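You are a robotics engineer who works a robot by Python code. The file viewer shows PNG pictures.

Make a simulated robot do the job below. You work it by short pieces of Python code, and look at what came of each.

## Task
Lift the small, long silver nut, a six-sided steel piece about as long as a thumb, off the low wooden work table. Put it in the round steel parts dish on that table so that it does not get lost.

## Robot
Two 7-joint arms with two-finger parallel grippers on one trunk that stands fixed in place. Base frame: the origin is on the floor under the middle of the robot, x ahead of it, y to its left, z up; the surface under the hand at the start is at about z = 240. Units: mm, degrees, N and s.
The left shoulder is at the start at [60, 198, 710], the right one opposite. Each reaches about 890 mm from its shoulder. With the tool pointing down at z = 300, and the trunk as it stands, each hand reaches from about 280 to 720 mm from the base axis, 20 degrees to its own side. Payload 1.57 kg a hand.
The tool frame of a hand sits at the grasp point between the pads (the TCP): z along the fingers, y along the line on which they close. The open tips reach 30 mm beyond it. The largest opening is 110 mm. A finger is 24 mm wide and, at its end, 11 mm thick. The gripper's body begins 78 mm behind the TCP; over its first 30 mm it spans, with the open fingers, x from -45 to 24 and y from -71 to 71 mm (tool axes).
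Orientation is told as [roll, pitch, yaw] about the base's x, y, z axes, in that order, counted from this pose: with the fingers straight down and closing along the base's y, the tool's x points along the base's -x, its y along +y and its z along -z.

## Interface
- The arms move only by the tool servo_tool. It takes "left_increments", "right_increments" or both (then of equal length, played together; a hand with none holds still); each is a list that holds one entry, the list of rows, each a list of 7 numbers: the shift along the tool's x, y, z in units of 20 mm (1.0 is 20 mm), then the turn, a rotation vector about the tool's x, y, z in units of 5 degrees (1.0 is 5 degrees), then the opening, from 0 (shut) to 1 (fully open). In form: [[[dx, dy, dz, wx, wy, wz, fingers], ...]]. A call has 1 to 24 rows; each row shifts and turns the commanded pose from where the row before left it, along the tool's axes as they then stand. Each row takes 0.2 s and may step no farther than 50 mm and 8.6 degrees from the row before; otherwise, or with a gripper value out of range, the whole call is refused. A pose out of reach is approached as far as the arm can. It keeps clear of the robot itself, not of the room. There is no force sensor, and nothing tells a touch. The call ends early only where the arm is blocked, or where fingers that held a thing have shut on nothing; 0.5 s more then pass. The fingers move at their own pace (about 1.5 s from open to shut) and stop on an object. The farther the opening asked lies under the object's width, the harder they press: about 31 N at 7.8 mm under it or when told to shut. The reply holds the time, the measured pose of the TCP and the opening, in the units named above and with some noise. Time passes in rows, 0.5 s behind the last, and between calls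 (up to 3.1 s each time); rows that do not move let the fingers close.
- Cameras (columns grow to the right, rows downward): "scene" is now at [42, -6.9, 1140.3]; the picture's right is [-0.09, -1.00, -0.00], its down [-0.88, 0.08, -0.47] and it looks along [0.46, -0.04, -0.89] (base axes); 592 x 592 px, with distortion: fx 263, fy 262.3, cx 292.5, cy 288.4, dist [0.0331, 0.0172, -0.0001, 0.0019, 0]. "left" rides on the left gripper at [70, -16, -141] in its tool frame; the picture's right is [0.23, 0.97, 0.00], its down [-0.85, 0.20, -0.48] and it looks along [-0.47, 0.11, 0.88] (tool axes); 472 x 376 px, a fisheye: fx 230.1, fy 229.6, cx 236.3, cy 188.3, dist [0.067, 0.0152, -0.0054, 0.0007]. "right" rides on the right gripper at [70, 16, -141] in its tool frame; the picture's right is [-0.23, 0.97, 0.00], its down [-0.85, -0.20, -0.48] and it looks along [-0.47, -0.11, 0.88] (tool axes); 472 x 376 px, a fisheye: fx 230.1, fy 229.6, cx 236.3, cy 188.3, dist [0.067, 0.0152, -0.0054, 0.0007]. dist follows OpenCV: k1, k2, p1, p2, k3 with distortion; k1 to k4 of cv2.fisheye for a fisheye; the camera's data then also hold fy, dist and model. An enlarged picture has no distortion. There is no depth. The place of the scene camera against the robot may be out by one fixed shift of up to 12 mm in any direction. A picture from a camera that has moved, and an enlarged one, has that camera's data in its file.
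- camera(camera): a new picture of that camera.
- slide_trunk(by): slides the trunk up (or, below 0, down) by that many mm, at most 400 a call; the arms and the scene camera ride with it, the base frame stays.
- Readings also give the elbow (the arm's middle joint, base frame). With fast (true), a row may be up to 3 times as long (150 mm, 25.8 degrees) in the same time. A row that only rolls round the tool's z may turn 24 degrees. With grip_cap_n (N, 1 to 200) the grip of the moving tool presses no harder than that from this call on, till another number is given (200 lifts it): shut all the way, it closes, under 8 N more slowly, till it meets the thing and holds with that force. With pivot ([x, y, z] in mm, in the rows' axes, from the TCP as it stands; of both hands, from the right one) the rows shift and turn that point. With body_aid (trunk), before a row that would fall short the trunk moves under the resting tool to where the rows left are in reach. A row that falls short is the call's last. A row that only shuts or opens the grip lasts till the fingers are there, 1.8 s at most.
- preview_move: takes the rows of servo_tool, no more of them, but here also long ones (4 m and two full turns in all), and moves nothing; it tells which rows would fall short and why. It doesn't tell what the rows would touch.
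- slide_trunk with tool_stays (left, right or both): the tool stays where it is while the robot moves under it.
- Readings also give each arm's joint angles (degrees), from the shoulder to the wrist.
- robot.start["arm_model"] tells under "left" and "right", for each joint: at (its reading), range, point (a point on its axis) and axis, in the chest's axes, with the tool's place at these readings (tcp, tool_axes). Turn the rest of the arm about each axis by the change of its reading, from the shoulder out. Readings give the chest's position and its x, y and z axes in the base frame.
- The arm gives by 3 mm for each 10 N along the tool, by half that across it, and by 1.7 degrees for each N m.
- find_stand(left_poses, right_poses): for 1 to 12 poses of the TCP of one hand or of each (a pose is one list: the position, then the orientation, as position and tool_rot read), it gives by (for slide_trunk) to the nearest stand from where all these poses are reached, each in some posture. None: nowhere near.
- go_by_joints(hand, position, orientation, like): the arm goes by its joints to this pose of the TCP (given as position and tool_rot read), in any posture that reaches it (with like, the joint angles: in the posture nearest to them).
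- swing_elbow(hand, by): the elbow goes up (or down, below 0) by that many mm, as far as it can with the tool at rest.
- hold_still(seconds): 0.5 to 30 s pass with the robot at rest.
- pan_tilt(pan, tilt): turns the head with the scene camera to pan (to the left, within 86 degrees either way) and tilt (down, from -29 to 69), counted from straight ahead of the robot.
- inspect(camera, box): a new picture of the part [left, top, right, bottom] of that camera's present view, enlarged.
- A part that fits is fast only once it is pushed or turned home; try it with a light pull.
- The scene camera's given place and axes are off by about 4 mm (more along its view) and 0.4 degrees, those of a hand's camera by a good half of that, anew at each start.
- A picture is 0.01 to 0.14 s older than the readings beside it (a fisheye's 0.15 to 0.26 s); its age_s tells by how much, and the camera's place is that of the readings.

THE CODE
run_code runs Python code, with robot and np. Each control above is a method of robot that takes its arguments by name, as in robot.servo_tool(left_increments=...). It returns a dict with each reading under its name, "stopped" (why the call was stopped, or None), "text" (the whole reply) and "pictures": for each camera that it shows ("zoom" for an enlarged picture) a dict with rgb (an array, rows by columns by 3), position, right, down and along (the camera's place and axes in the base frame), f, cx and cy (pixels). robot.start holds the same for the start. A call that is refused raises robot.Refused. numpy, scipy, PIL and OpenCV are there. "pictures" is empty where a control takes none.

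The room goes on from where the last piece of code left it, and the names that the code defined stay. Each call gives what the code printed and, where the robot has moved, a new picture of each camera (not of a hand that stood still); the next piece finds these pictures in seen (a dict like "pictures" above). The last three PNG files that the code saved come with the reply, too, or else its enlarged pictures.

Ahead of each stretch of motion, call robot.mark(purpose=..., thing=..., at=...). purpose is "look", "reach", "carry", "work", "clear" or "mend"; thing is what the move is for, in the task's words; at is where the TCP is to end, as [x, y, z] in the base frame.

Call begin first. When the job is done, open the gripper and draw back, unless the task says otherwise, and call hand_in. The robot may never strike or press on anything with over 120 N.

Request:
begin()

```text
The code runs in /workdir/runs/start0.
time_s: 0.0
left_position: [455.5, 71.2, 526.8]
left_tool_rot: [0.0, 0.0, 0.0]
left_grip_width: 109.9
left_joint angles: [-41.0, 31.4, -25.3, 112.2, -8.6, 45.6, 24.7]
left_elbow: [211.0, 176.4, 977.4]
right_position: [477.3, -359.5, 522.4]
right_tool_rot: [0.0, 0.1, 0.0]
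right_grip_width: 110.3
right_joint angles: [-3.3, 22.5, -24.8, 104.8, -12.9, 48.5, -11.2]
right_elbow: [205.4, -297.7, 962.1]
trunk travel left (down, up): [-158.0, 432.0]
chest position: [1.2, 0.2, 708.8]
chest axes: [[1.0, 0.0, -0.0017], [0.0, 1.0, 0.0007], [0.0017, -0.0007, 1.0]]
head pan, tilt: [-5.0, 62.2]
at 0 s; pictures: scene, right, left
```

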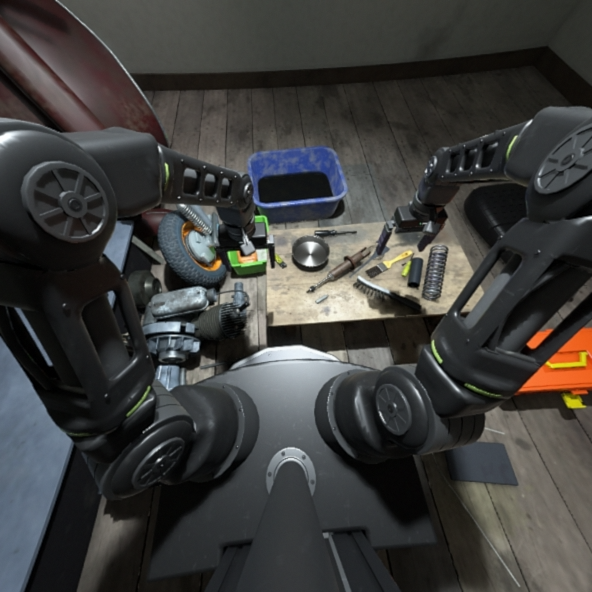

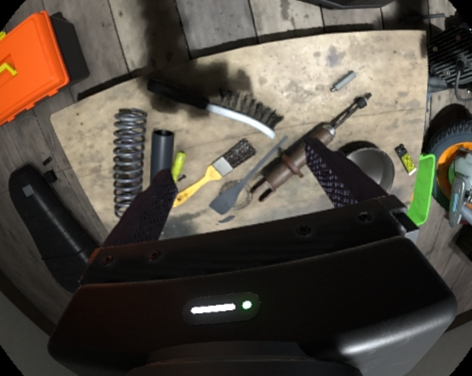

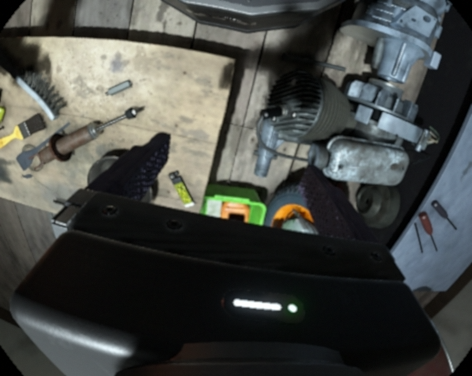

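```python
print(robot.start.keys())
for k,v in robot.start['pictures'].items():
    print(k,{a:(b if a!='rgb' else b.shape) for a,b in v.items()})
from PIL import Image
z1=robot.inspect(camera='scene',box=[255,205,455,345])
z2=robot.inspect(camera='scene',box=[285,225,375,315])
z3=robot.inspect(camera='left',box=[85,60,165,130])
for i,z in enumerate([z1,z2,z3]):
    print(z['text'])
    p=z['pictures']['zoom']; print({a:(b if a!='rgb' else b.shape) for a,b in p.items()})
    Image.fromarray(p['rgb']).save(f'z{i}.png')
print(robot.start['arm_model'])
```

```text
dict_keys(['stopped', 'text', 'time_s', 'left_position', 'left_tool_rot', 'left_grip_width', 'left_joint angles', 'left_elbow', 'right_position', 'right_tool_rot', 'right_grip_width', 'right_joint angles', 'right_elbow', 'trunk travel left (down, up)', 'chest position', 'chest axes', 'head pan, tilt', 'pictures', 'arm_model'])
scene {'position': array([  42. ,   -6.9, 1140.3]), 'right': array([-8.680e-02, -9.962e-01, -6.000e-04]), 'down': array([-0.8819,  0.0771, -0.4651]), 'along': array([ 0.4634, -0.0399, -0.8852]), 'f': 263.0, 'cx': 292.5, 'cy': 288.4, 'fy': 262.3, 'dist': array([ 0.0331,  0.0172, -0.0001,  0.0019,  0.    ]), 'model': 'radial', 'age_s': 0.031, 'rgb': (592, 592, 3)}
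right {'position': array([ 406.7, -343.4,  664.7]), 'right': array([0.2276, 0.9737, 0.0014]), 'down': array([ 0.8559, -0.2007,  0.4766]), 'along': array([ 0.4644, -0.1072, -0.8791]), 'f': 230.1, 'cx': 236.3, 'cy': 188.3, 'fy': 229.6, 'dist': array([ 0.067 ,  0.0152, -0.0054,  0.0007]), 'model': 'fisheye', 'age_s': 0.178, 'rgb': (376, 472, 3)}
left {'position': array([384.2,  55.4, 667.4]), 'right': array([-2.270e-01,  9.739e-01,  2.000e-04]), 'down': array([0.8563, 0.1995, 0.4764]), 'along': array([ 0.4639,  0.1084, -0.8792]), 'f': 230.1, 'cx': 236.3, 'cy': 188.3, 'fy': 229.6, 'dist': array([ 0.067 ,  0.0152, -0.0054,  0.0007]), 'model': 'fisheye', 'age_s': 0.211, 'rgb': (376, 472, 3)}
3.00 times; it has an f, cx and cy of its own
{'position': array([  42. ,   -6.9, 1140.3]), 'right': array([-8.680e-02, -9.962e-01, -6.000e-04]), 'down': array([-0.8819,  0.0771, -0.4651]), 'along': array([ 0.4634, -0.0399, -0.8852]), 'f': 789.6, 'cx': 112.6, 'cy': 336.0, 'age_s': 0.031, 'rgb': (592, 592, 3)}
6.57 times; it has an f, cx and cy of its own
{'position': array([  42. ,   -6.9, 1140.3]), 'right': array([-8.680e-02, -9.962e-01, -6.000e-04]), 'down': array([-0.8819,  0.0771, -0.4651]), 'along': array([ 0.4634, -0.0399, -0.8852]), 'f': 1728.0, 'cx': 51.1, 'cy': 416.6, 'age_s': 0.031, 'rgb': (592, 592, 3)}
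4.14 times; it has an f, cx and cy of its own
{'position': array([384.2,  55.4, 667.4]), 'right': array([-2.270e-01,  9.739e-01,  2.000e-04]), 'down': array([0.8563, 0.1995, 0.4764]), 'along': array([ 0.4639,  0.1084, -0.8792]), 'f': 953.3, 'cx': 780.4, 'cy': 694.0, 'age_s': 0.211, 'rgb': (472, 472, 3)}
{'left': {'at': [-41.01, 31.43, -25.31, 112.21, -8.56, 45.62, 24.67], 'range': [[-129.0, 129.0], [-84.0, 118.0], [-147.0, 147.0], [2.0, 147.0], [-164.0, 164.0], [-81.0, 81.0], [-172.0, 172.0]], 'point': [[59.1, 143.9, -150.3], [58.8, 198.9, 0.2], [95.0, 196.3, 85.2], [210.6, 178.2, 269.8], [305.3, 140.6, 220.6], [453.6, 72.5, 61.6], [453.7, 72.4, -8.4]], 'axis': [[-0.0016, 0.3436, 0.9391], [0.6567, 0.7086, -0.2581], [-0.3919, 0.0282, -0.9196], [0.3182, 0.942, -0.1067], [-0.651, 0.299, 0.6977], [0.4172, 0.9088, -0.0001], [-0.0021, 0.0011, 1.0]], 'slides': [False, False, False, False, False, False, False], 'tcp': [454.1, 72.2, -181.4], 'tool_axes': [[-1.0, -0.0002, -0.0021], [-0.0002, 1.0, -0.0011], [0.0021, -0.0011, -1.0]]}, 'right': {'at': [-3.3, 22.52, -24.77, 104.82, -12.93, 48.48, -11.16], 'range': [[-129.0, 129.0], [-84.0, 118.0], [-147.0, 147.0], [2.0, 147.0], [-164.0, 164.0], [-81.0, 81.0], [-172.0, 172.0]], 'point': [[59.1, -143.1, -150.1], [58.8, -197.9, 0.5], [94.0, -225.2, 81.4], [207.2, -297.2, 254.0], [307.4, -325.2, 209.6], [475.1, -358.3, 59.0], [475.3, -358.3, -11.0]], 'axis': [[0.0016, 0.3422, -0.9396], [-0.0582, 0.9381, 0.3416], [0.3809, -0.2954, 0.8762], [0.3338, 0.9276, 0.1677], [0.7362, -0.1454, -0.661], [0.1935, 0.9811, -0.0003], [0.0025, -0.0008, -1.0]], 'slides': [False, False, False, False, False, False, False], 'tcp': [475.7, -358.5, -184.0], 'tool_axes': [[-1.0, 0.0, -0.0025], [0.0, 1.0, -0.0008], [0.0025, -0.0008, -1.0]]}}
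at 0 s; pictures: z0.png, z1.png, z2.png
```

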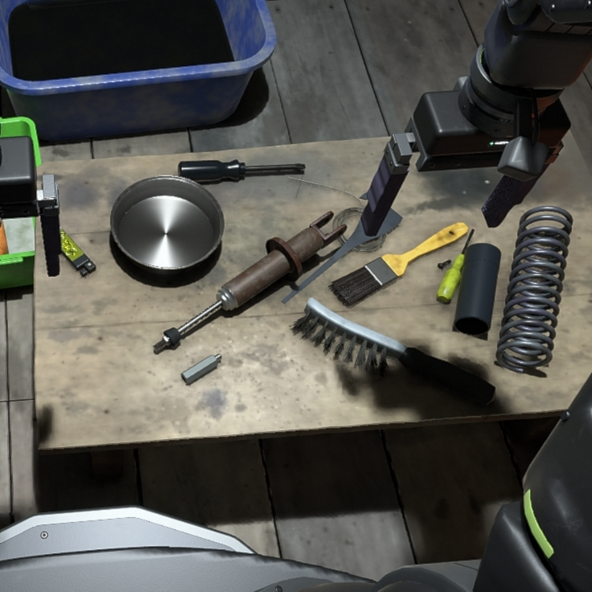

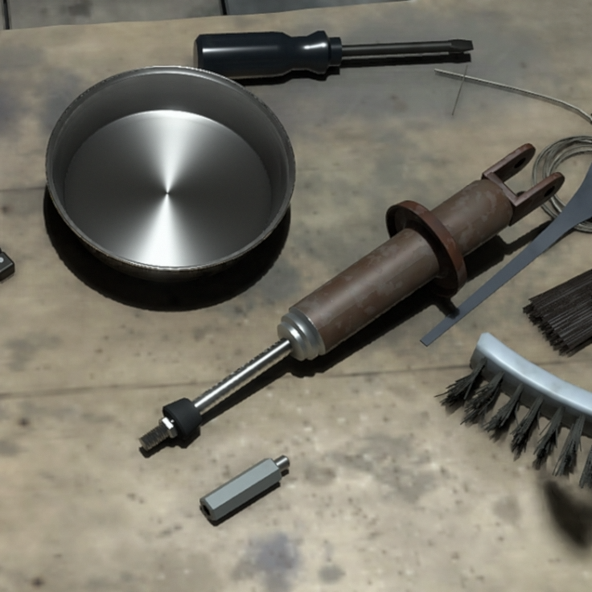

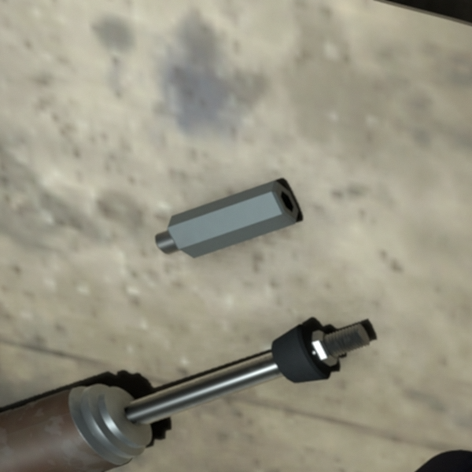

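```python
Z={}
Z['s']=robot.inspect(camera='scene',box=[300,277,344,321])['pictures']['zoom']
Z['l']=robot.inspect(camera='left',box=[95,64,143,112])['pictures']['zoom']
Z['r']=robot.inspect(camera='right',box=[319,58,367,106])['pictures']['zoom']
for k,p in Z.items():
    print(k,{a:(b if a!='rgb' else b.shape) for a,b in p.items()})
    Image.fromarray(p['rgb']).save(f'z{k}.png')
```

```text
s {'position': array([  42. ,   -6.9, 1140.3]), 'right': array([-8.680e-02, -9.962e-01, -6.000e-04]), 'down': array([-0.8819,  0.0771, -0.4651]), 'along': array([ 0.4634, -0.0399, -0.8852]), 'f': 3529.6, 'cx': -99.3, 'cy': 153.1, 'age_s': 0.031, 'rgb': (592, 592, 3)}
l {'position': array([384.2,  55.4, 667.4]), 'right': array([-2.270e-01,  9.739e-01,  2.000e-04]), 'down': array([0.8563, 0.1995, 0.4764]), 'along': array([ 0.4639,  0.1084, -0.8792]), 'f': 1527.2, 'cx': 1139.6, 'cy': 1012.0, 'age_s': 0.211, 'rgb': (472, 472, 3)}
r {'position': array([ 406.7, -343.4,  664.7]), 'right': array([0.2276, 0.9737, 0.0014]), 'down': array([ 0.8559, -0.2007,  0.4766]), 'along': array([ 0.4644, -0.1072, -0.8791]), 'f': 1575.4, 'cx': -607.6, 'cy': 1077.9, 'age_s': 0.178, 'rgb': (472, 472, 3)}
at 0 s; pictures: zs.png, zl.png, zr.png
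```

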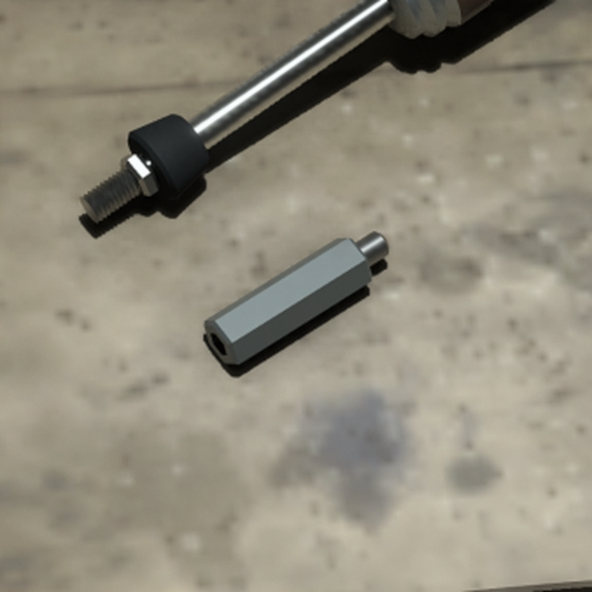

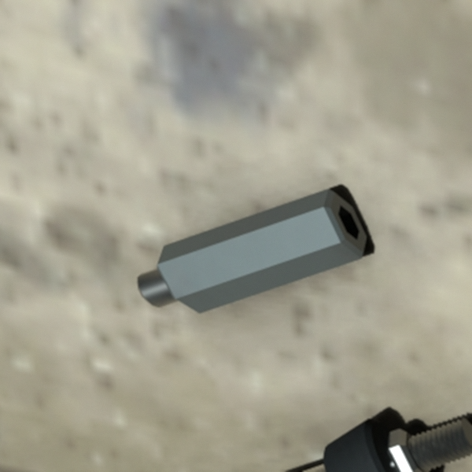

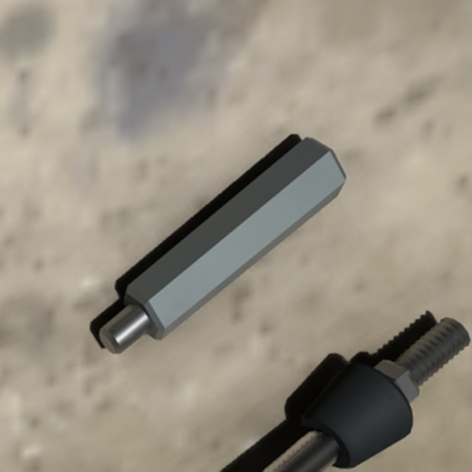

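```python
def ray(p,u,v):
    d=p['along']+p['right']*(u-p['cx'])/p['f']+p['down']*(v-p['cy'])/p['f']
    return np.array(p['position'],float),d/np.linalg.norm(d)
def tri(rs):
    A=np.zeros((3,3));b=np.zeros(3)
    for o,d in rs:
        M=np.eye(3)-np.outer(d,d);A+=M;b+=M@o
    x=np.linalg.solve(A,b)
    return x,[round(float(np.linalg.norm(np.cross(x-o,d))),1) for o,d in rs]
def onz(p,u,v,z):
    o,d=ray(p,u,v);return o+d*(z-o[2])/d[2]
np.set_printoptions(precision=1,suppress=True)
C={'open_near':dict(s=(231,342),l=(324,207),r=(330,152)),
'open_far':dict(s=(213,320),l=(340,243),r=(346,179)),
'stud_near':dict(s=(366,261),l=(159,264),r=(147,303)),
'stud_far':dict(s=(349,238),l=(177,298),r=(163,328))}
for n,c in C.items():
    print(n,'all',tri([ray(Z[k],*c[k]) for k in 'slr']),'lr',tri([ray(Z[k],*c[k]) for k in 'lr']))
D={}
D['s']=robot.inspect(camera='scene',box=[286,228,336,278])['pictures']['zoom']
D['r']=robot.inspect(camera='right',box=[325,130,405,210])['pictures']['zoom']
D['l']=robot.inspect(camera='left',box=[80,130,170,220])['pictures']['zoom']
for k,p in D.items():
    Image.fromarray(p['rgb']).save(f'd{k}.png')
```

```text
open_near all (array([ 437.8, -133.4,  254.1]), [1.8, 4.6, 3.3]) lr (array([ 437.2, -134. ,  253.2]), [3.9, 3.9])
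open_far all (array([ 444.5, -129.6,  254.3]), [2.1, 4.4, 2.9]) lr (array([ 443.8, -130.4,  253.4]), [3.5, 3.5])
stud_near all (array([ 459.7, -173.8,  253.2]), [1.4, 4.6, 3.4]) lr (array([ 459.2, -174.1,  252.3]), [4.0, 4.0])
stud_far all (array([ 466.5, -170. ,  253.5]), [1.9, 4.6, 2.9]) lr (array([ 465.8, -170.4,  252.2]), [3.7, 3.7])
at 0 s; pictures: ds.png, dr.png, dl.png
```

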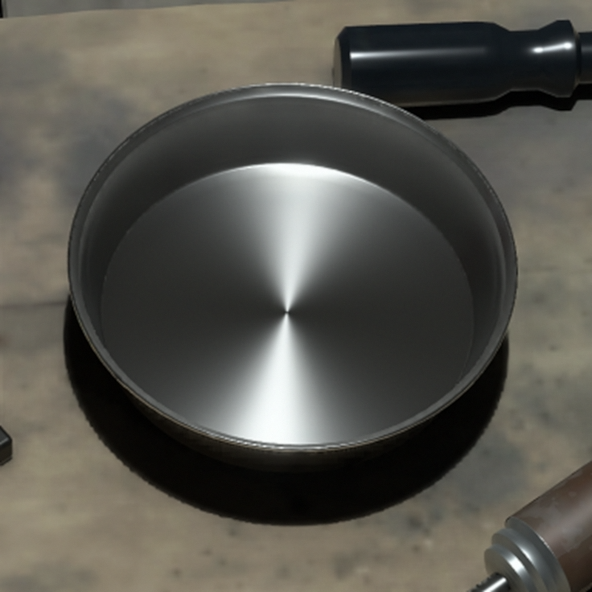

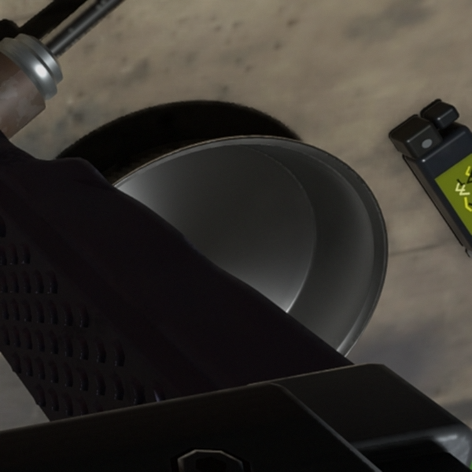

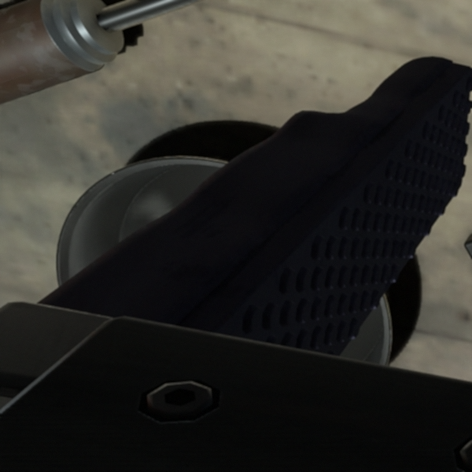

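```python
from scipy.optimize import least_squares
print('floor centre',onz(D['s'],287,312,242))
rim={'s':[(68,262),(292,83),(517,270),(290,451),(130,140),(455,143),(130,385),(450,393)],
'r':[(113,184),(240,136),(330,153),(387,240),(348,352)],
'l':[(57,260),(90,187),(170,156),(227,162),(391,340)]}
def res(x):
    return [np.linalg.norm(onz(D[k],u,v,x[2])[:2]-x[:2])-x[3] for k in rim for u,v in rim[k]]
s=least_squares(res,[610,-130,275,65]);print(s.x,s.fun)
for u,v in [(100,310),(287,163),(474,312)]: print(onz(D['s'],u,v,242))
print('rod end',tri([ray(Z['s'],88,207),ray(Z['r'],457,327)]))
print('bush',tri([ray(Z['s'],168,153),ray(Z['r'],358,414)]))
for k in 'slr':
    print(k,np.mean([onz(Z[k],*c[k],253.3) for c in C.values()],0))
print(robot.start['text'])
```

```text
floor centre [ 664.6 -134.3  242. ]
[ 656.4 -134.4  280.3   76.4] [ 1.   2.  -2.1 -2.5  1.   0.4 -2.1 -5.7 -1.3 -1.3 -1.3 -1.3 -1.2 -1.5
  3.2  6.2  6.4 -0. ]
[671.2 -69.1 242. ]
[ 729.2 -141.9  242. ]
[ 658.9 -199.5  242. ]
rod end (array([486.8, -98.8, 247.3]), [0.8, 0.8])
bush (array([ 500.4, -122.9,  251. ]), [0.5, 0.5])
s [ 454.  -151.1  253.3]
l [ 447.6 -151.8  253.3]
r [ 455.2 -152.1  253.3]
time_s: 0.0
left_position: [455.5, 71.2, 526.8]
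left_tool_rot: [0.0, 0.0, 0.0]
left_grip_width: 109.9
left_joint angles: [-41.0, 31.4, -25.3, 112.2, -8.6, 45.6, 24.7]
left_elbow: [211.0, 176.4, 977.4]
right_position: [477.3, -359.5, 522.4]
right_tool_rot: [0.0, 0.1, 0.0]
right_grip_width: 110.3
right_joint angles: [-3.3, 22.5, -24.8, 104.8, -12.9, 48.5, -11.2]
right_elbow: [205.4, -297.7, 962.1]
trunk travel left (down, up): [-158.0, 432.0]
chest position: [1.2, 0.2, 708.8]
chest axes: [[1.0, 0.0, -0.0017], [0.0, 1.0, 0.0007], [0.0017, -0.0007, 1.0]]
head pan, tilt: [-5.0, 62.2]
at 0 s; pictures: none, as the robot has not moved
```

```python
from scipy.spatial.transform import Rotation as Rot, Slerp
R0=np.diag([-1.,1,-1])
def Rof(rpy): return Rot.from_euler('xyz',rpy,degrees=True).as_matrix()@R0
def rows_from(poses):
    rows=[]
    for (p0,Ra,_),(p1,Rb,g) in zip(poses[:-1],poses[1:]):
        d=Ra.T@(np.array(p1)-np.array(p0))/20
        w=Rot.from_matrix(Ra.T@Rb).as_rotvec(degrees=True)/5
        rows.append([float(x) for x in (*d,*w,g)])
    return rows
def line(p0,r0,g0,p1,r1,g1,n):
    sl=Slerp([0,1],Rot.from_matrix([Rof(r0),Rof(r1)]))
    out=[]
    for i in range(n+1):
        t=i/n;s=0.5-0.5*np.cos(np.pi*t)
        out.append((np.array(p0,float)*(1-s)+np.array(p1,float)*s,sl(s).as_matrix(),g0*(1-s)+g1*s))
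    return out
p0=robot.start['right_position'];r0=robot.start['right_tool_rot']
yaw=-61.4
P=[(p0,Rof(r0),1),([454,-152,335],Rof([0,0,yaw]),.38),([454,-152,272],Rof([0,0,yaw]),.38),([454,-152,350],Rof([0,0,yaw]),.38),([655,-135,350],Rof([0,0,yaw]),.38),([655,-135,275],Rof([0,0,yaw]),.38)]
print(robot.preview_move(right_increments=[rows_from(P)])['text'])
print(robot.find_stand(right_poses=[[454,-152,272,0,0,yaw],[660,-135,275,0,0,yaw],[660,-135,360,0,0,yaw]])['text'])
```

```text
every row is in reach
by: -100.0
at 0 s; pictures: scene
```

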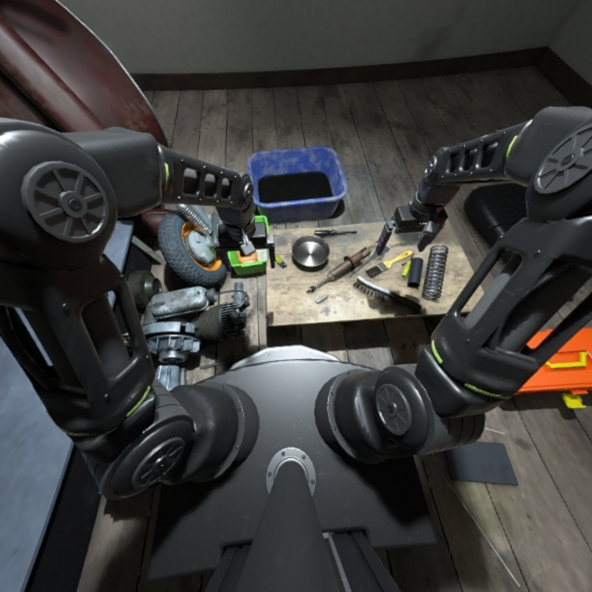

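```python
robot.mark(purpose='reach',thing='long silver nut',at=[454,-152,273])
pre=[454,-152,325]
r=robot.servo_tool(right_increments=[rows_from(line(p0,r0,1,pre,[0,0,yaw],.38,13))])
print(r['text'])
z=robot.inspect(camera='right',box=[180,100,300,220])['pictures']['zoom']
Image.fromarray(z['rgb']).save('a.png')
print({a:(b if a!='rgb' else b.shape) for a,b in z.items()})
```

```text
time_s: 3.6
left_position: [457.1, 71.1, 526.2]
left_tool_rot: [0.0, 0.0, 0.0]
left_grip_width: 109.9
left_joint angles: [-41.0, 31.5, -25.3, 112.2, -8.6, 45.7, 24.6]
left_elbow: [212.4, 179.5, 978.1]
right_position: [455.1, -150.4, 324.9]
right_tool_rot: [-0.2, 0.1, -61.3]
right_grip_width: 42.7
right_joint angles: [-25.1, 56.9, -28.2, 111.9, 11.1, 18.0, 58.9]
right_elbow: [318.4, -151.0, 877.3]
right joints allow a turn about the tool's z of: [160.0, -290.0]
trunk travel left (down, up): [-158.0, 432.0]
chest position: [1.3, 0.6, 708.8]
chest axes: [[1.0, 0.0, -0.0019], [0.0, 1.0, 0.0001], [0.0019, -0.0001, 1.0]]
head pan, tilt: [-5.0, 62.2]
{'position': array([435. , -81.7, 466.8]), 'right': array([ 1. ,  0.3, -0. ]), 'down': array([ 0.2, -0.8,  0.5]), 'along': array([ 0.1, -0.5, -0.9]), 'f': 852.8, 'cx': 220.8, 'cy': 349.6, 'age_s': 0.183, 'rgb': (472, 472, 3)}
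at 4 s; pictures: scene, right, a.png
```

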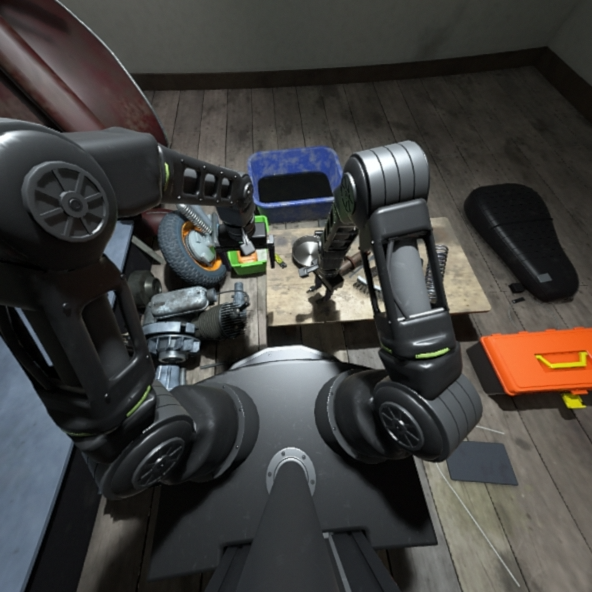

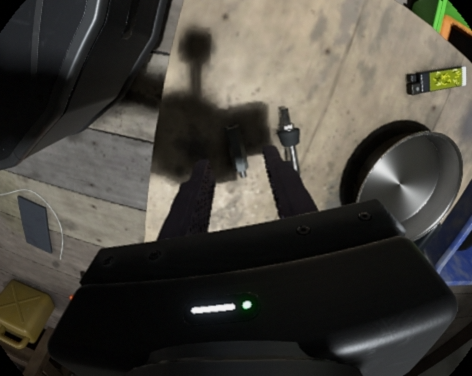

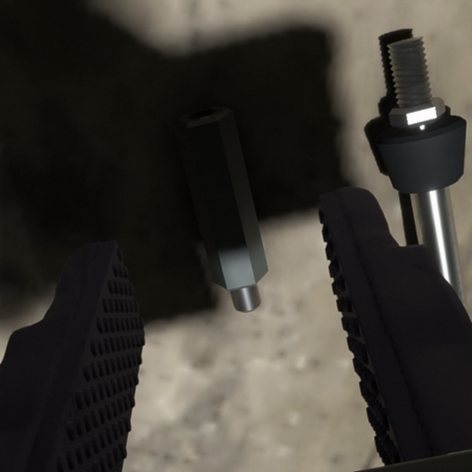

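```python
N=robot.inspect(camera='right',box=[202,116,272,186])['pictures']['zoom']
Image.fromarray((255*(N['rgb']/255.)**0.5).astype(np.uint8)).resize((944,944),Image.BICUBIC).save('a.png')
D['r2']=robot.inspect(camera='right',box=[340,115,470,245])['pictures']['zoom']
Image.fromarray(D['r2']['rgb']).resize((944,944),Image.BICUBIC).save('b.png')
```

```text
at 4 s; pictures: a.png, b.png
```

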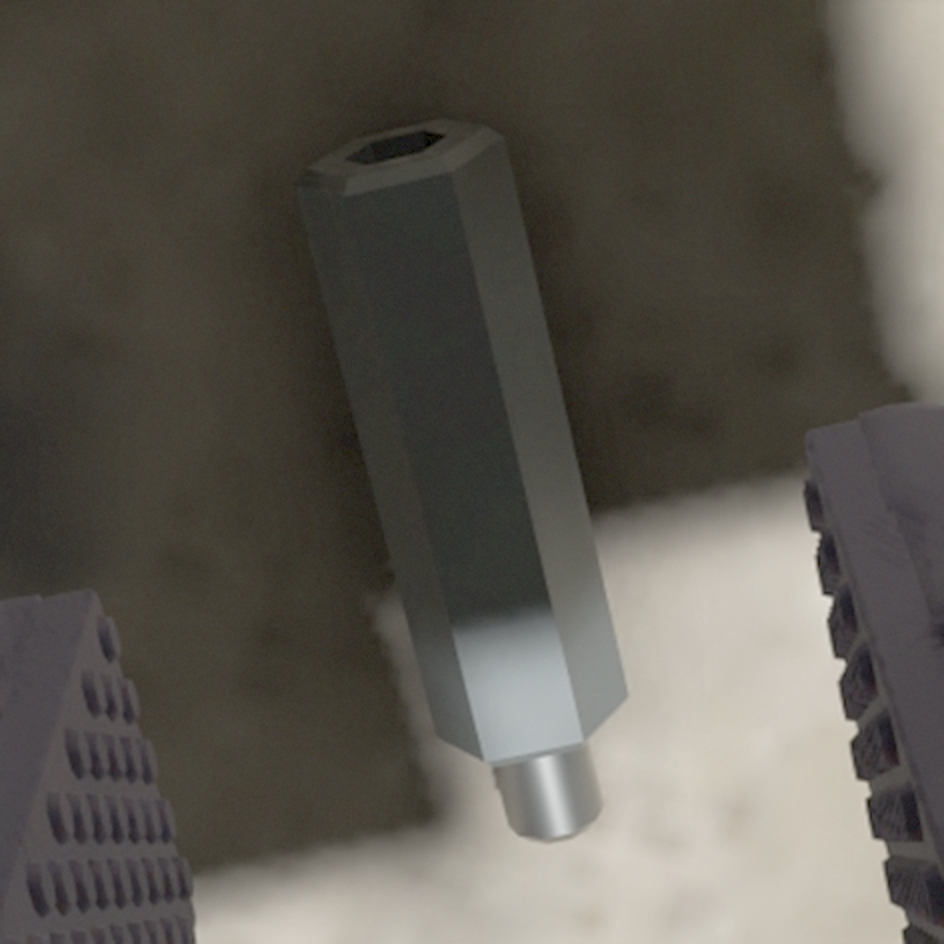

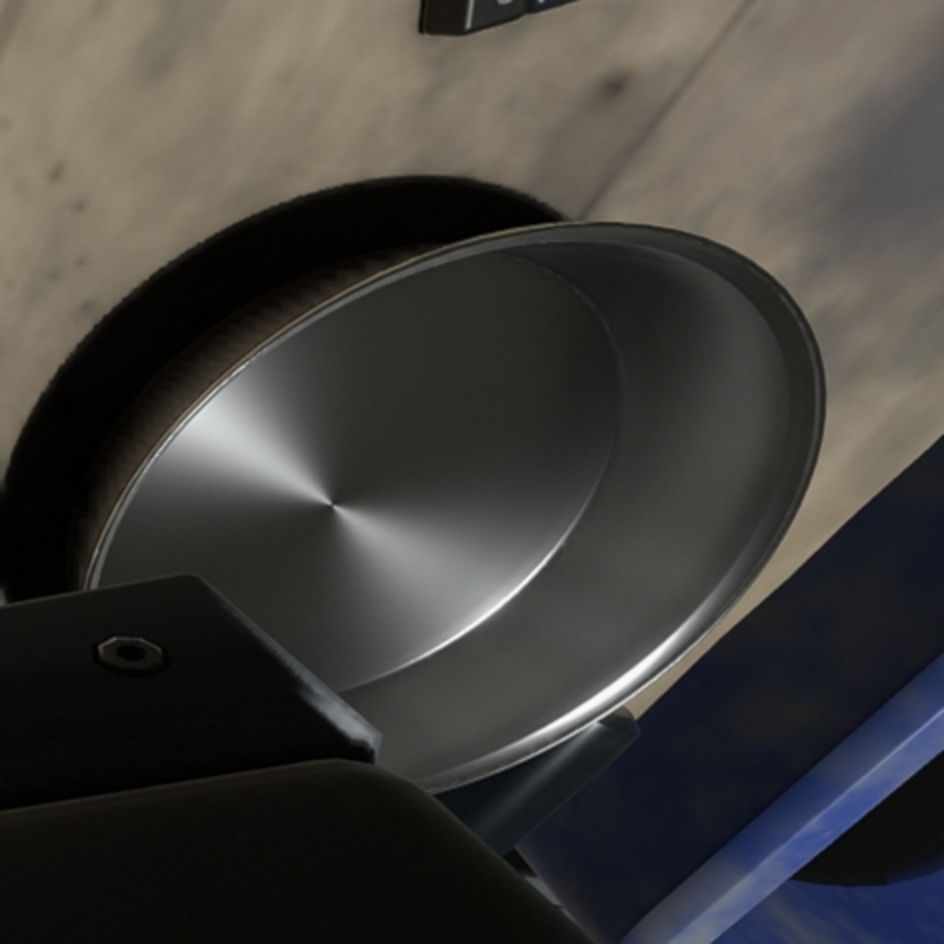

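```python
Z['n']=N
for n,uv in dict(open_near=(346,195),open_far=(452,173),stud_near=(486,762),stud_far=(583,741)).items(): C[n]['n']=(uv[0]/2,uv[1]/2)
for n,c in C.items():
    print(n,'rn',tri([ray(Z[k],*c[k]) for k in 'rn']),'all',tri([ray(Z[k],*c[k]) for k in 'slrn']),onz(N,*c['n'],253.3))
q={n:onz(N,*c['n'],253.3) for n,c in C.items()}
ax=q['stud_near']+q['stud_far']-q['open_near']-q['open_far']
print(np.mean(list(q.values()),0),np.degrees(np.arctan2(ax[1],ax[0])))
print('dish floor',tri([ray(D['s'],287,312),ray(D['r2'],166,252.5)]),onz(D['r2'],166,252.5,243))
rim['r2']=[(u/2,v/2) for u,v in [(86,580),(160,445),(320,303),(590,222),(760,265),(826,400),(750,590),(620,705),(440,793)]]
rim.pop('l',None)
s=least_squares(res,[610,-130,275,65]);print(s.x,s.fun)
# fingertip inner corners in tool frame
Rm=Rof(r['right_tool_rot']);pm=np.array(r['right_position'])
for (u,v),y in [((95,591),-21.4),((808,432),21.4)]:
    o,d=ray(N,u/2,v/2);o=Rm.T@(o-pm);d=Rm.T@d
    print(o+d*(30-o[2])/d[2])
```

```text
open_near rn (array([ 440.9, -134.9,  255.5]), [0.0, 0.0]) all (array([ 438.6, -134. ,  253.9]), [1.6, 5.5, 2.4, 2.6]) [ 441.  -135.4  253.3]
open_far rn (array([ 447.4, -131.3,  255.9]), [0.3, 0.3]) all (array([ 445.4, -130.2,  254.2]), [2.0, 5.2, 1.9, 2.8]) [ 447.8 -131.9  253.3]
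stud_near rn (array([ 462.6, -174.8,  254.9]), [0.2, 0.2]) all (array([ 460.4, -174.1,  253.5]), [1.0, 5.3, 2.6, 2.4]) [ 462.6 -175.5  253.3]
stud_far rn (array([ 469.1, -171.1,  254.8]), [0.0, 0.0]) all (array([ 467.2, -170.4,  253.8]), [1.4, 5.3, 2.1, 2.3]) [ 469.4 -171.7  253.3]
[ 455.2 -153.6  253.3] -61.60351263575815
dish floor (array([ 657.7, -134.9,  250.9]), [2.1, 2.1]) [ 665.  -138.8  243. ]
[ 657.9 -134.9  280.3   75.5] [ 2.3  1.3 -1.5  0.1  1.1 -0.   0.2 -3.8  0.8  1.3  1.1  0.4 -0.7  1.6
  0.2  0.2 -1.9 -2.2 -2.  -0.1 -0.   1.7]
[  9.7 -22.   30. ]
[ 9.6 22.2 30. ]
at 4 s; pictures: none, as the robot has not moved
```

```python
robot.mark(purpose='reach',thing='long silver nut',at=[455,-153,274])
rr=[0,0,yaw]
rows=rows_from(line([455,-150.6,325],rr,.38,[455,-153.2,273.8],rr,.38,6))
rows+=[[0,0,0,0,0,0,0]]
r=robot.servo_tool(right_increments=[rows],grip_cap_n=20)
print(r['text'])
z=robot.inspect(camera='right',box=[185,110,305,230])['pictures']['zoom']
Image.fromarray((255*(z['rgb']/255.)**0.6).astype(np.uint8)).save('a.png')
```

```text
time_s: 6.8
left_position: [457.1, 71.1, 526.2]
left_tool_rot: [0.0, 0.0, 0.0]
left_grip_width: 109.9
left_joint angles: [-41.0, 31.5, -25.3, 112.2, -8.6, 45.7, 24.6]
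left_elbow: [212.4, 176.7, 981.8]
right_position: [453.1, -154.3, 274.6]
right_tool_rot: [-0.2, 0.0, -61.3]
right_grip_width: 14.8
right_joint angles: [-20.1, 64.4, -25.4, 107.6, 11.9, 13.6, 57.6]
right_elbow: [338.4, -152.7, 839.0]
right joints allow a turn about the tool's z of: [160.0, -300.0]
trunk travel left (down, up): [-158.0, 432.0]
chest position: [1.4, 0.6, 708.8]
chest axes: [[1.0, 0.0, -0.0019], [0.0, 1.0, 0.0001], [0.0019, -0.0001, 1.0]]
head pan, tilt: [-5.0, 62.2]
at 7 s; pictures: scene, right, a.png
```

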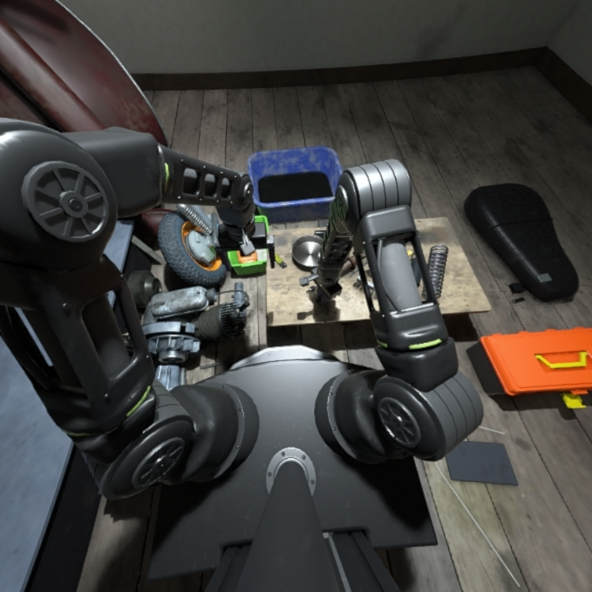

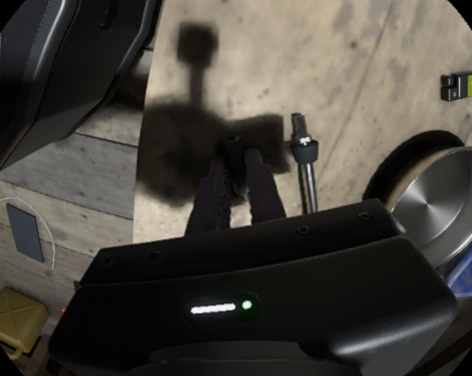

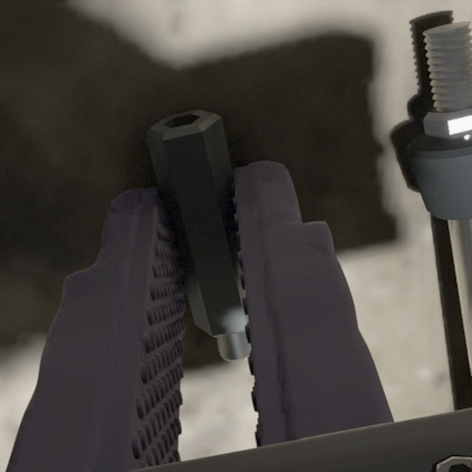

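```python
D['r3']=robot.inspect(camera='right',box=[385,160,470,245])['pictures']['zoom']
Image.fromarray(D['r3']['rgb']).resize((944,944),Image.BICUBIC).save('b.png')
from scipy.special import comb
def bez(ctrl,n,r0,r1,g0,g1):
    ctrl=np.array(ctrl,float);k=len(ctrl)-1
    t=np.linspace(0,1,600)
    B=sum(comb(k,i)*(t**i*(1-t)**(k-i))[:,None]*ctrl[i] for i in range(k+1))
    L=np.r_[0,np.cumsum(np.linalg.norm(np.diff(B,axis=0),axis=1))];L/=L[-1]
    sl=Slerp([0,1],Rot.from_matrix([Rof(r0),Rof(r1)]))
    out=[]
    for i in range(n+1):
        s=0.5-0.5*np.cos(np.pi*i/n)
        out.append((np.array([np.interp(s,L,B[:,j]) for j in range(3)]),sl(s).as_matrix(),g0+(g1-g0)*s))
    return out
a=[454,-154.4,274]
path=bez([a,[454,-154.4,370],[480,-152,365],[650,-136,365],[655,-136,365],[655,-136,305]],16,rr,rr,0,0)
for p in path: print(p[0])
carry=rows_from(path)
print(robot.preview_move(right_increments=[carry+[[0,0,1.5,0,0,0,0]]])['text'])
```

```text
[ 454.  -154.4  274. ]
[ 454.  -154.4  276.8]
[ 454.2 -154.4  285.1]
[ 455.1 -154.3  298.6]
[ 458.6 -154.   316.4]
[ 469.2 -153.   335.6]
[ 489.8 -151.1  349.7]
[ 516.1 -148.6  357.1]
[ 544.2 -146.   360.4]
[ 572.6 -143.4  361. ]
[ 599.8 -140.9  359.3]
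[ 624.6 -138.6  354.7]
[ 644.1 -136.9  344.9]
[ 653.1 -136.1  329.5]
[ 654.8 -136.   316.1]
[ 655.  -136.   307.8]
[ 655. -136.  305.]
every row is in reach
at 7 s; pictures: scene, b.png
```

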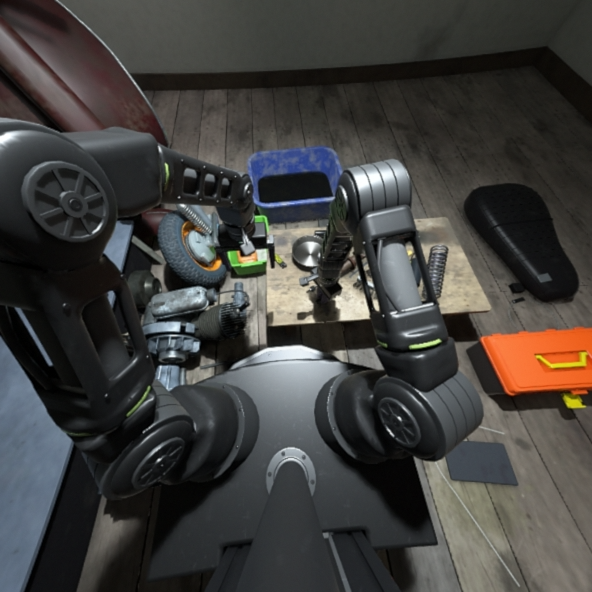

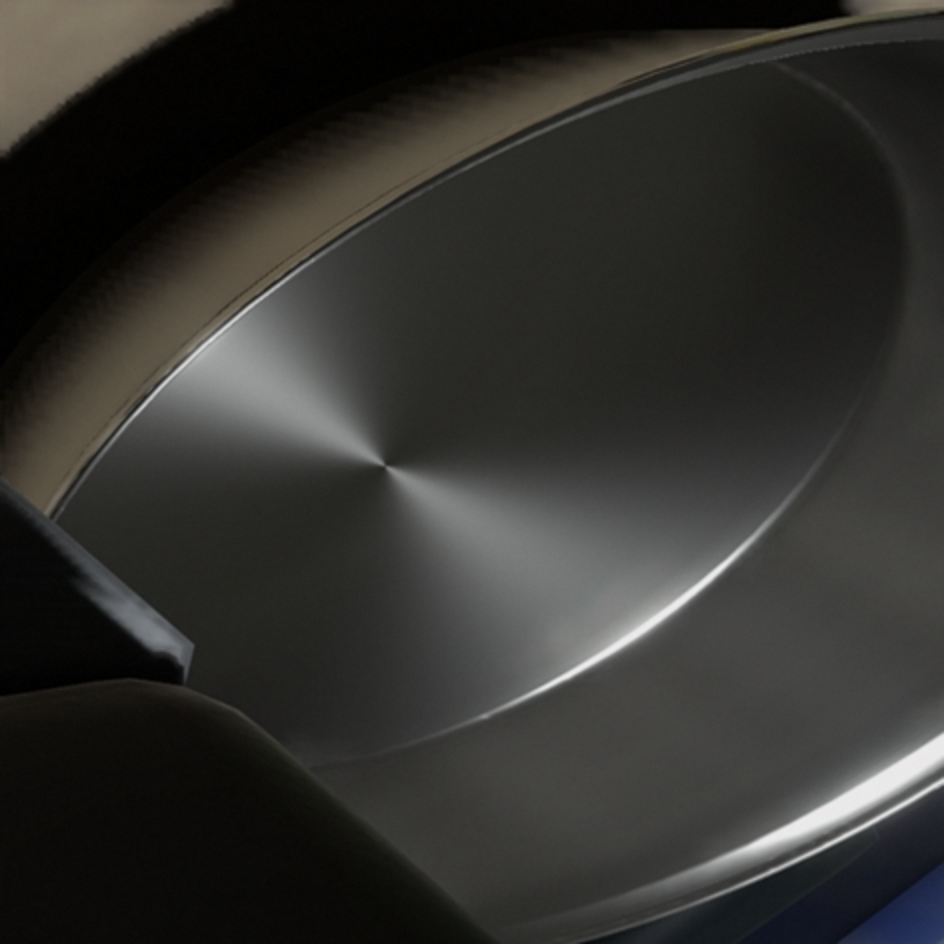

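```python
print(tri([ray(D['r3'],193,233),ray(D['r2'],166,252.5)]))
robot.mark(purpose='carry',thing='long silver nut to the round steel parts dish',at=[655,-136,278])
r=robot.servo_tool(right_increments=[carry])
print(r['text'])
D['r4']=z=robot.inspect(camera='right',box=[140,70,340,250])['pictures']['zoom']
Image.fromarray((255*(z['rgb']/255.)**0.6).astype(np.uint8)).resize((944,944),Image.BICUBIC).save('a.png')
```

```text
(array([ 652.2, -136.1,  255.3]), [0.4, 0.4])
time_s: 10.3
left_position: [457.1, 71.2, 526.2]
left_tool_rot: [0.0, 0.0, 0.0]
left_grip_width: 109.9
left_joint angles: [-41.0, 31.4, -25.3, 112.2, -8.6, 45.7, 24.7]
left_elbow: [211.8, 178.1, 979.1]
right_position: [655.9, -135.9, 305.8]
right_tool_rot: [-0.2, 0.1, -61.3]
right_grip_width: 14.8
right_joint angles: [-12.4, 84.6, -28.8, 46.8, 11.0, 53.1, 63.1]
right_elbow: [364.8, -149.3, 726.0]
right joints allow a turn about the tool's z of: [120.0, -250.0]
trunk travel left (down, up): [-158.0, 432.0]
chest position: [1.7, 0.6, 708.8]
chest axes: [[1.0, 0.0, -0.0024], [0.0, 1.0, 0.0001], [0.0024, -0.0001, 1.0]]
head pan, tilt: [-5.0, 62.2]
at 10 s; pictures: scene, right, a.png
```

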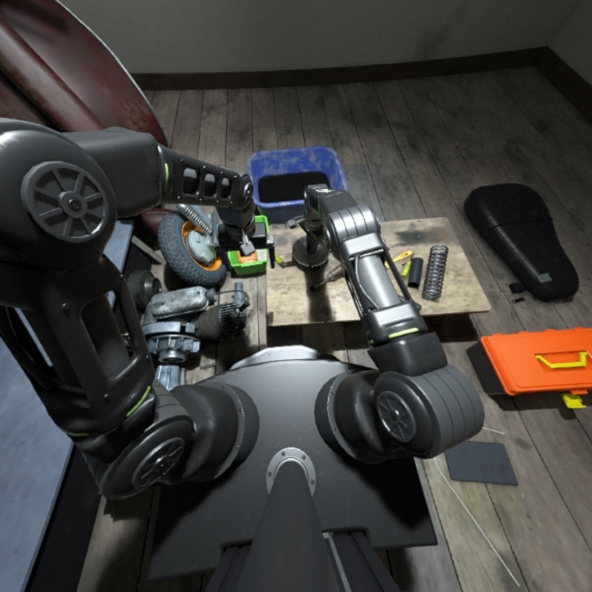

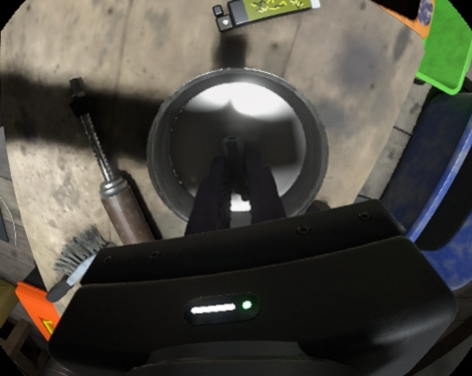

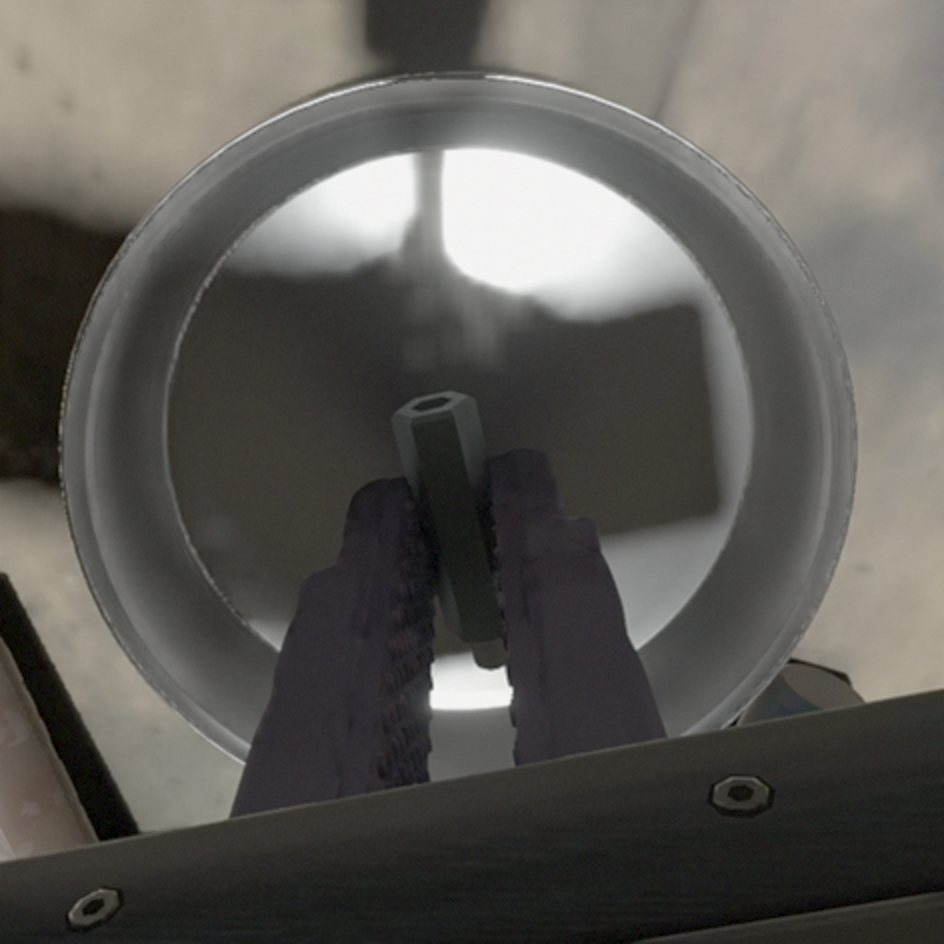

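```python
fl=[(u/2,v/2) for u,v in [(166,430),(195,305),(270,214),(460,148),(640,207),(722,300),(753,430),(715,570),(645,647),(470,709),(275,648),(195,556)]]
for zz in [240,243,246,249,252]:
    pts=np.array([onz(D['r4'],u,v,zz)[:2] for u,v in fl])
    s=least_squares(lambda x:np.linalg.norm(pts-x[:2],axis=1)-x[2],[660,-135,65])
    print(zz,s.x,np.abs(s.fun).max().round(2),onz(D['r2'],166,252.5,zz),onz(D['r3'],193,233,zz),onz(D['s'],287,312,zz))
```

```text
240 [ 657.6 -139.6   66.6] 0.48 [ 668.  -139.6  240. ] [ 672.8 -141.2  240. ] [ 666.  -134.5  240. ]
243 [ 657.3 -138.6   65.6] 0.47 [ 665.  -138.8  243. ] [ 668.8 -140.3  243. ] [ 663.9 -134.1  243. ]
246 [ 657.  -137.5   64.7] 0.47 [ 661.9 -138.1  246. ] [ 664.8 -139.3  246. ] [ 661.9 -133.7  246. ]
249 [ 656.7 -136.5   63.7] 0.46 [ 658.8 -137.3  249. ] [ 660.7 -138.4  249. ] [ 659.8 -133.3  249. ]
252 [ 656.4 -135.4   62.7] 0.45 [ 655.7 -136.5  252. ] [ 656.7 -137.5  252. ] [ 657.7 -132.8  252. ]
at 10 s; pictures: none, as the robot has not moved
```

```python
import cv2
T=robot.inspect(camera='right',box=[100,0,280,130])['pictures']['zoom']
def rect(p,z,xs,ys):
    X,Y=np.meshgrid(xs,ys);Q=np.stack([X,Y,np.full_like(X,z)],-1)-p['position']
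    w=Q@p['along'];u=p['cx']+p['f']*(Q@p['right'])/w;v=p['cy']+p['f']*(Q@p['down'])/w
    return cv2.remap(p['rgb'],u.astype(np.float32),v.astype(np.float32),cv2.INTER_LINEAR)
xs=np.arange(520,700,.4);ys=np.arange(30,-130,-.4)
Image.fromarray(np.hstack([rect(D['r2'],241.,xs,ys),rect(T,241.,xs,ys)])).save('a.png')
xs=np.arange(565,640,.4);ys=np.arange(-25,-62,-.4)
def hp(i):
    g=i.astype(np.float32).mean(2);return cv2.GaussianBlur(g,(0,0),2)-cv2.GaussianBlur(g,(0,0),12)
for zz in np.arange(236,250,1.):
    A=rect(D['r2'],zz,xs,ys);B=rect(T,zz,xs,ys)
    m=cv2.erode(((A.sum(2)>0)&(B.sum(2)>0)).astype(np.uint8),np.ones((51,51)))>0
    print(zz,round(float(np.corrcoef(hp(A)[m],hp(B)[m])[0,1]),3))
```

```text
236.0 -0.115
237.0 -0.042
238.0 0.011
239.0 0.031
240.0 0.02
241.0 -0.019
242.0 -0.063
243.0 -0.084
244.0 -0.075
245.0 -0.048
246.0 -0.026
247.0 -0.016
248.0 -0.02
249.0 -0.037
at 10 s; pictures: a.png
```

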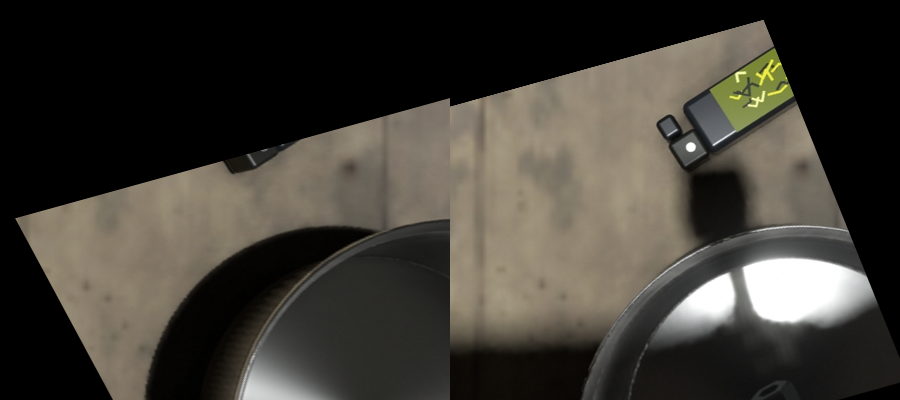

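```python
robot.mark(purpose='carry',thing='long silver nut into the round steel parts dish',at=[656,-136,285])
rows=rows_from(line([655,-136,305],rr,0,[655,-136,285],rr,0,4))
r=robot.servo_tool(right_increments=[rows])
print(r['right_position'],r['right_grip_width'],r['stopped'])
robot.mark(purpose='clear',thing='long silver nut',at=[656,-136,285])
r=robot.servo_tool(right_increments=[[[0,0,0,0,0,0,.38]]])
print(r['right_position'],r['right_grip_width'],r['stopped'])
z=robot.inspect(camera='right',box=[140,70,340,250])['pictures']['zoom']
Image.fromarray((255*(z['rgb']/255.)**0.6).astype(np.uint8)).save('a.png')
```

```text
[657.3, -135.2, 287.9] 14.8 None
[656.4, -135.1, 285.7] 41.8 None
at 13 s; pictures: scene, right, a.png
```

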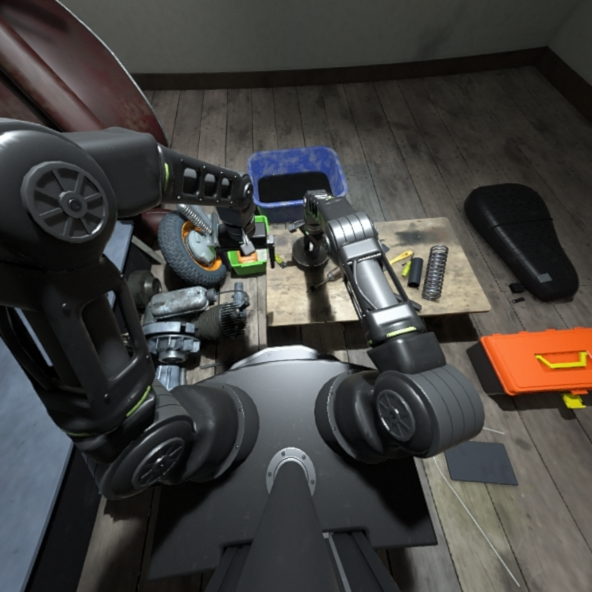

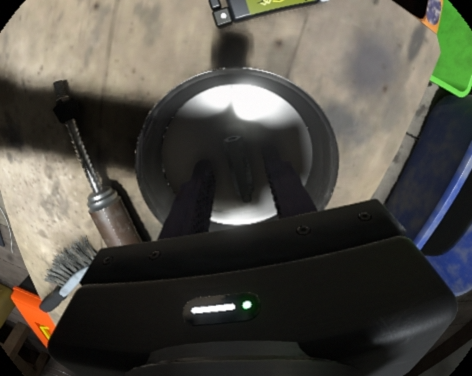

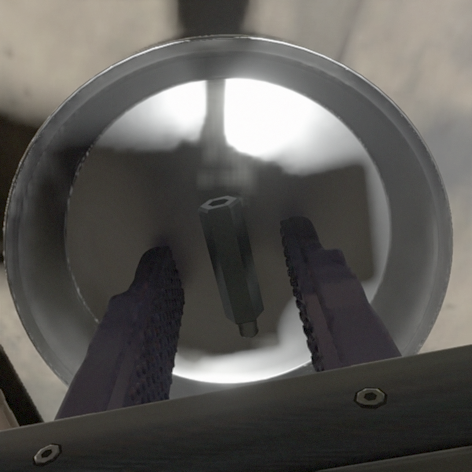

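```python
end=[570,-240,450]
robot.mark(purpose='clear',thing='round steel parts dish',at=end)
path=bez([[655,-136,285],[655,-136,370],[655,-136,420],end],11,rr,rr,.38,.38)
path=[(p,R,float(.38+.62*np.clip((p[2]-350)/90,0,1))) for p,R,g in path]
r=robot.servo_tool(right_increments=[rows_from(path)])
print(r['right_position'],r['right_grip_width'],r['stopped'])
z=robot.inspect(camera='scene',box=[265,215,385,325])['pictures']['zoom']
Image.fromarray(z['rgb']).save('a.png')
```

```text
[569.4, -240.4, 453.4] 110.0 None
at 15 s; pictures: scene, right, a.png
```

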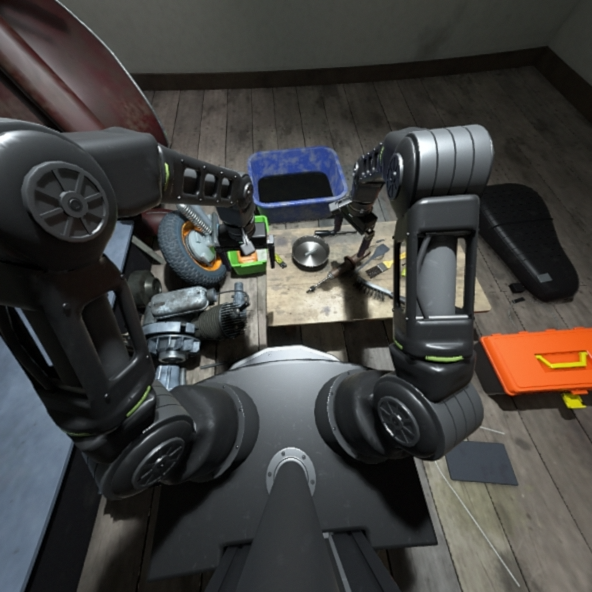

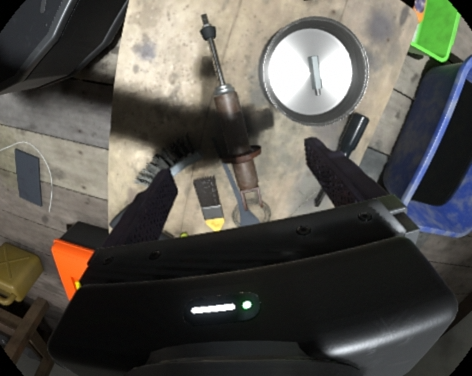

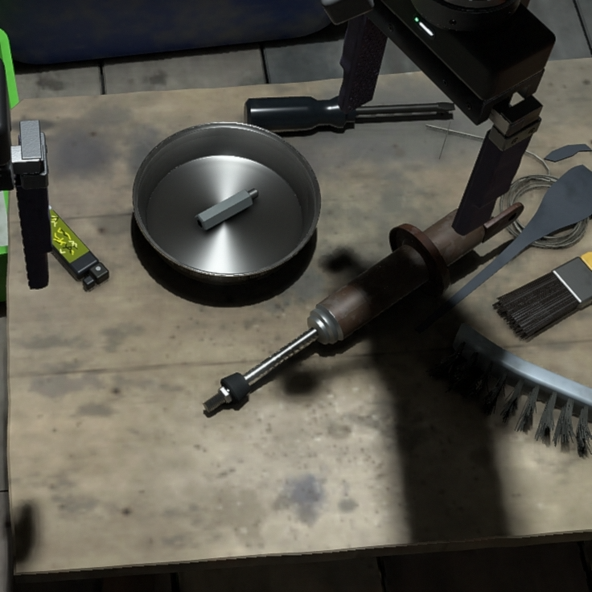

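Request:
hand_in()

```text
Handed in.
```

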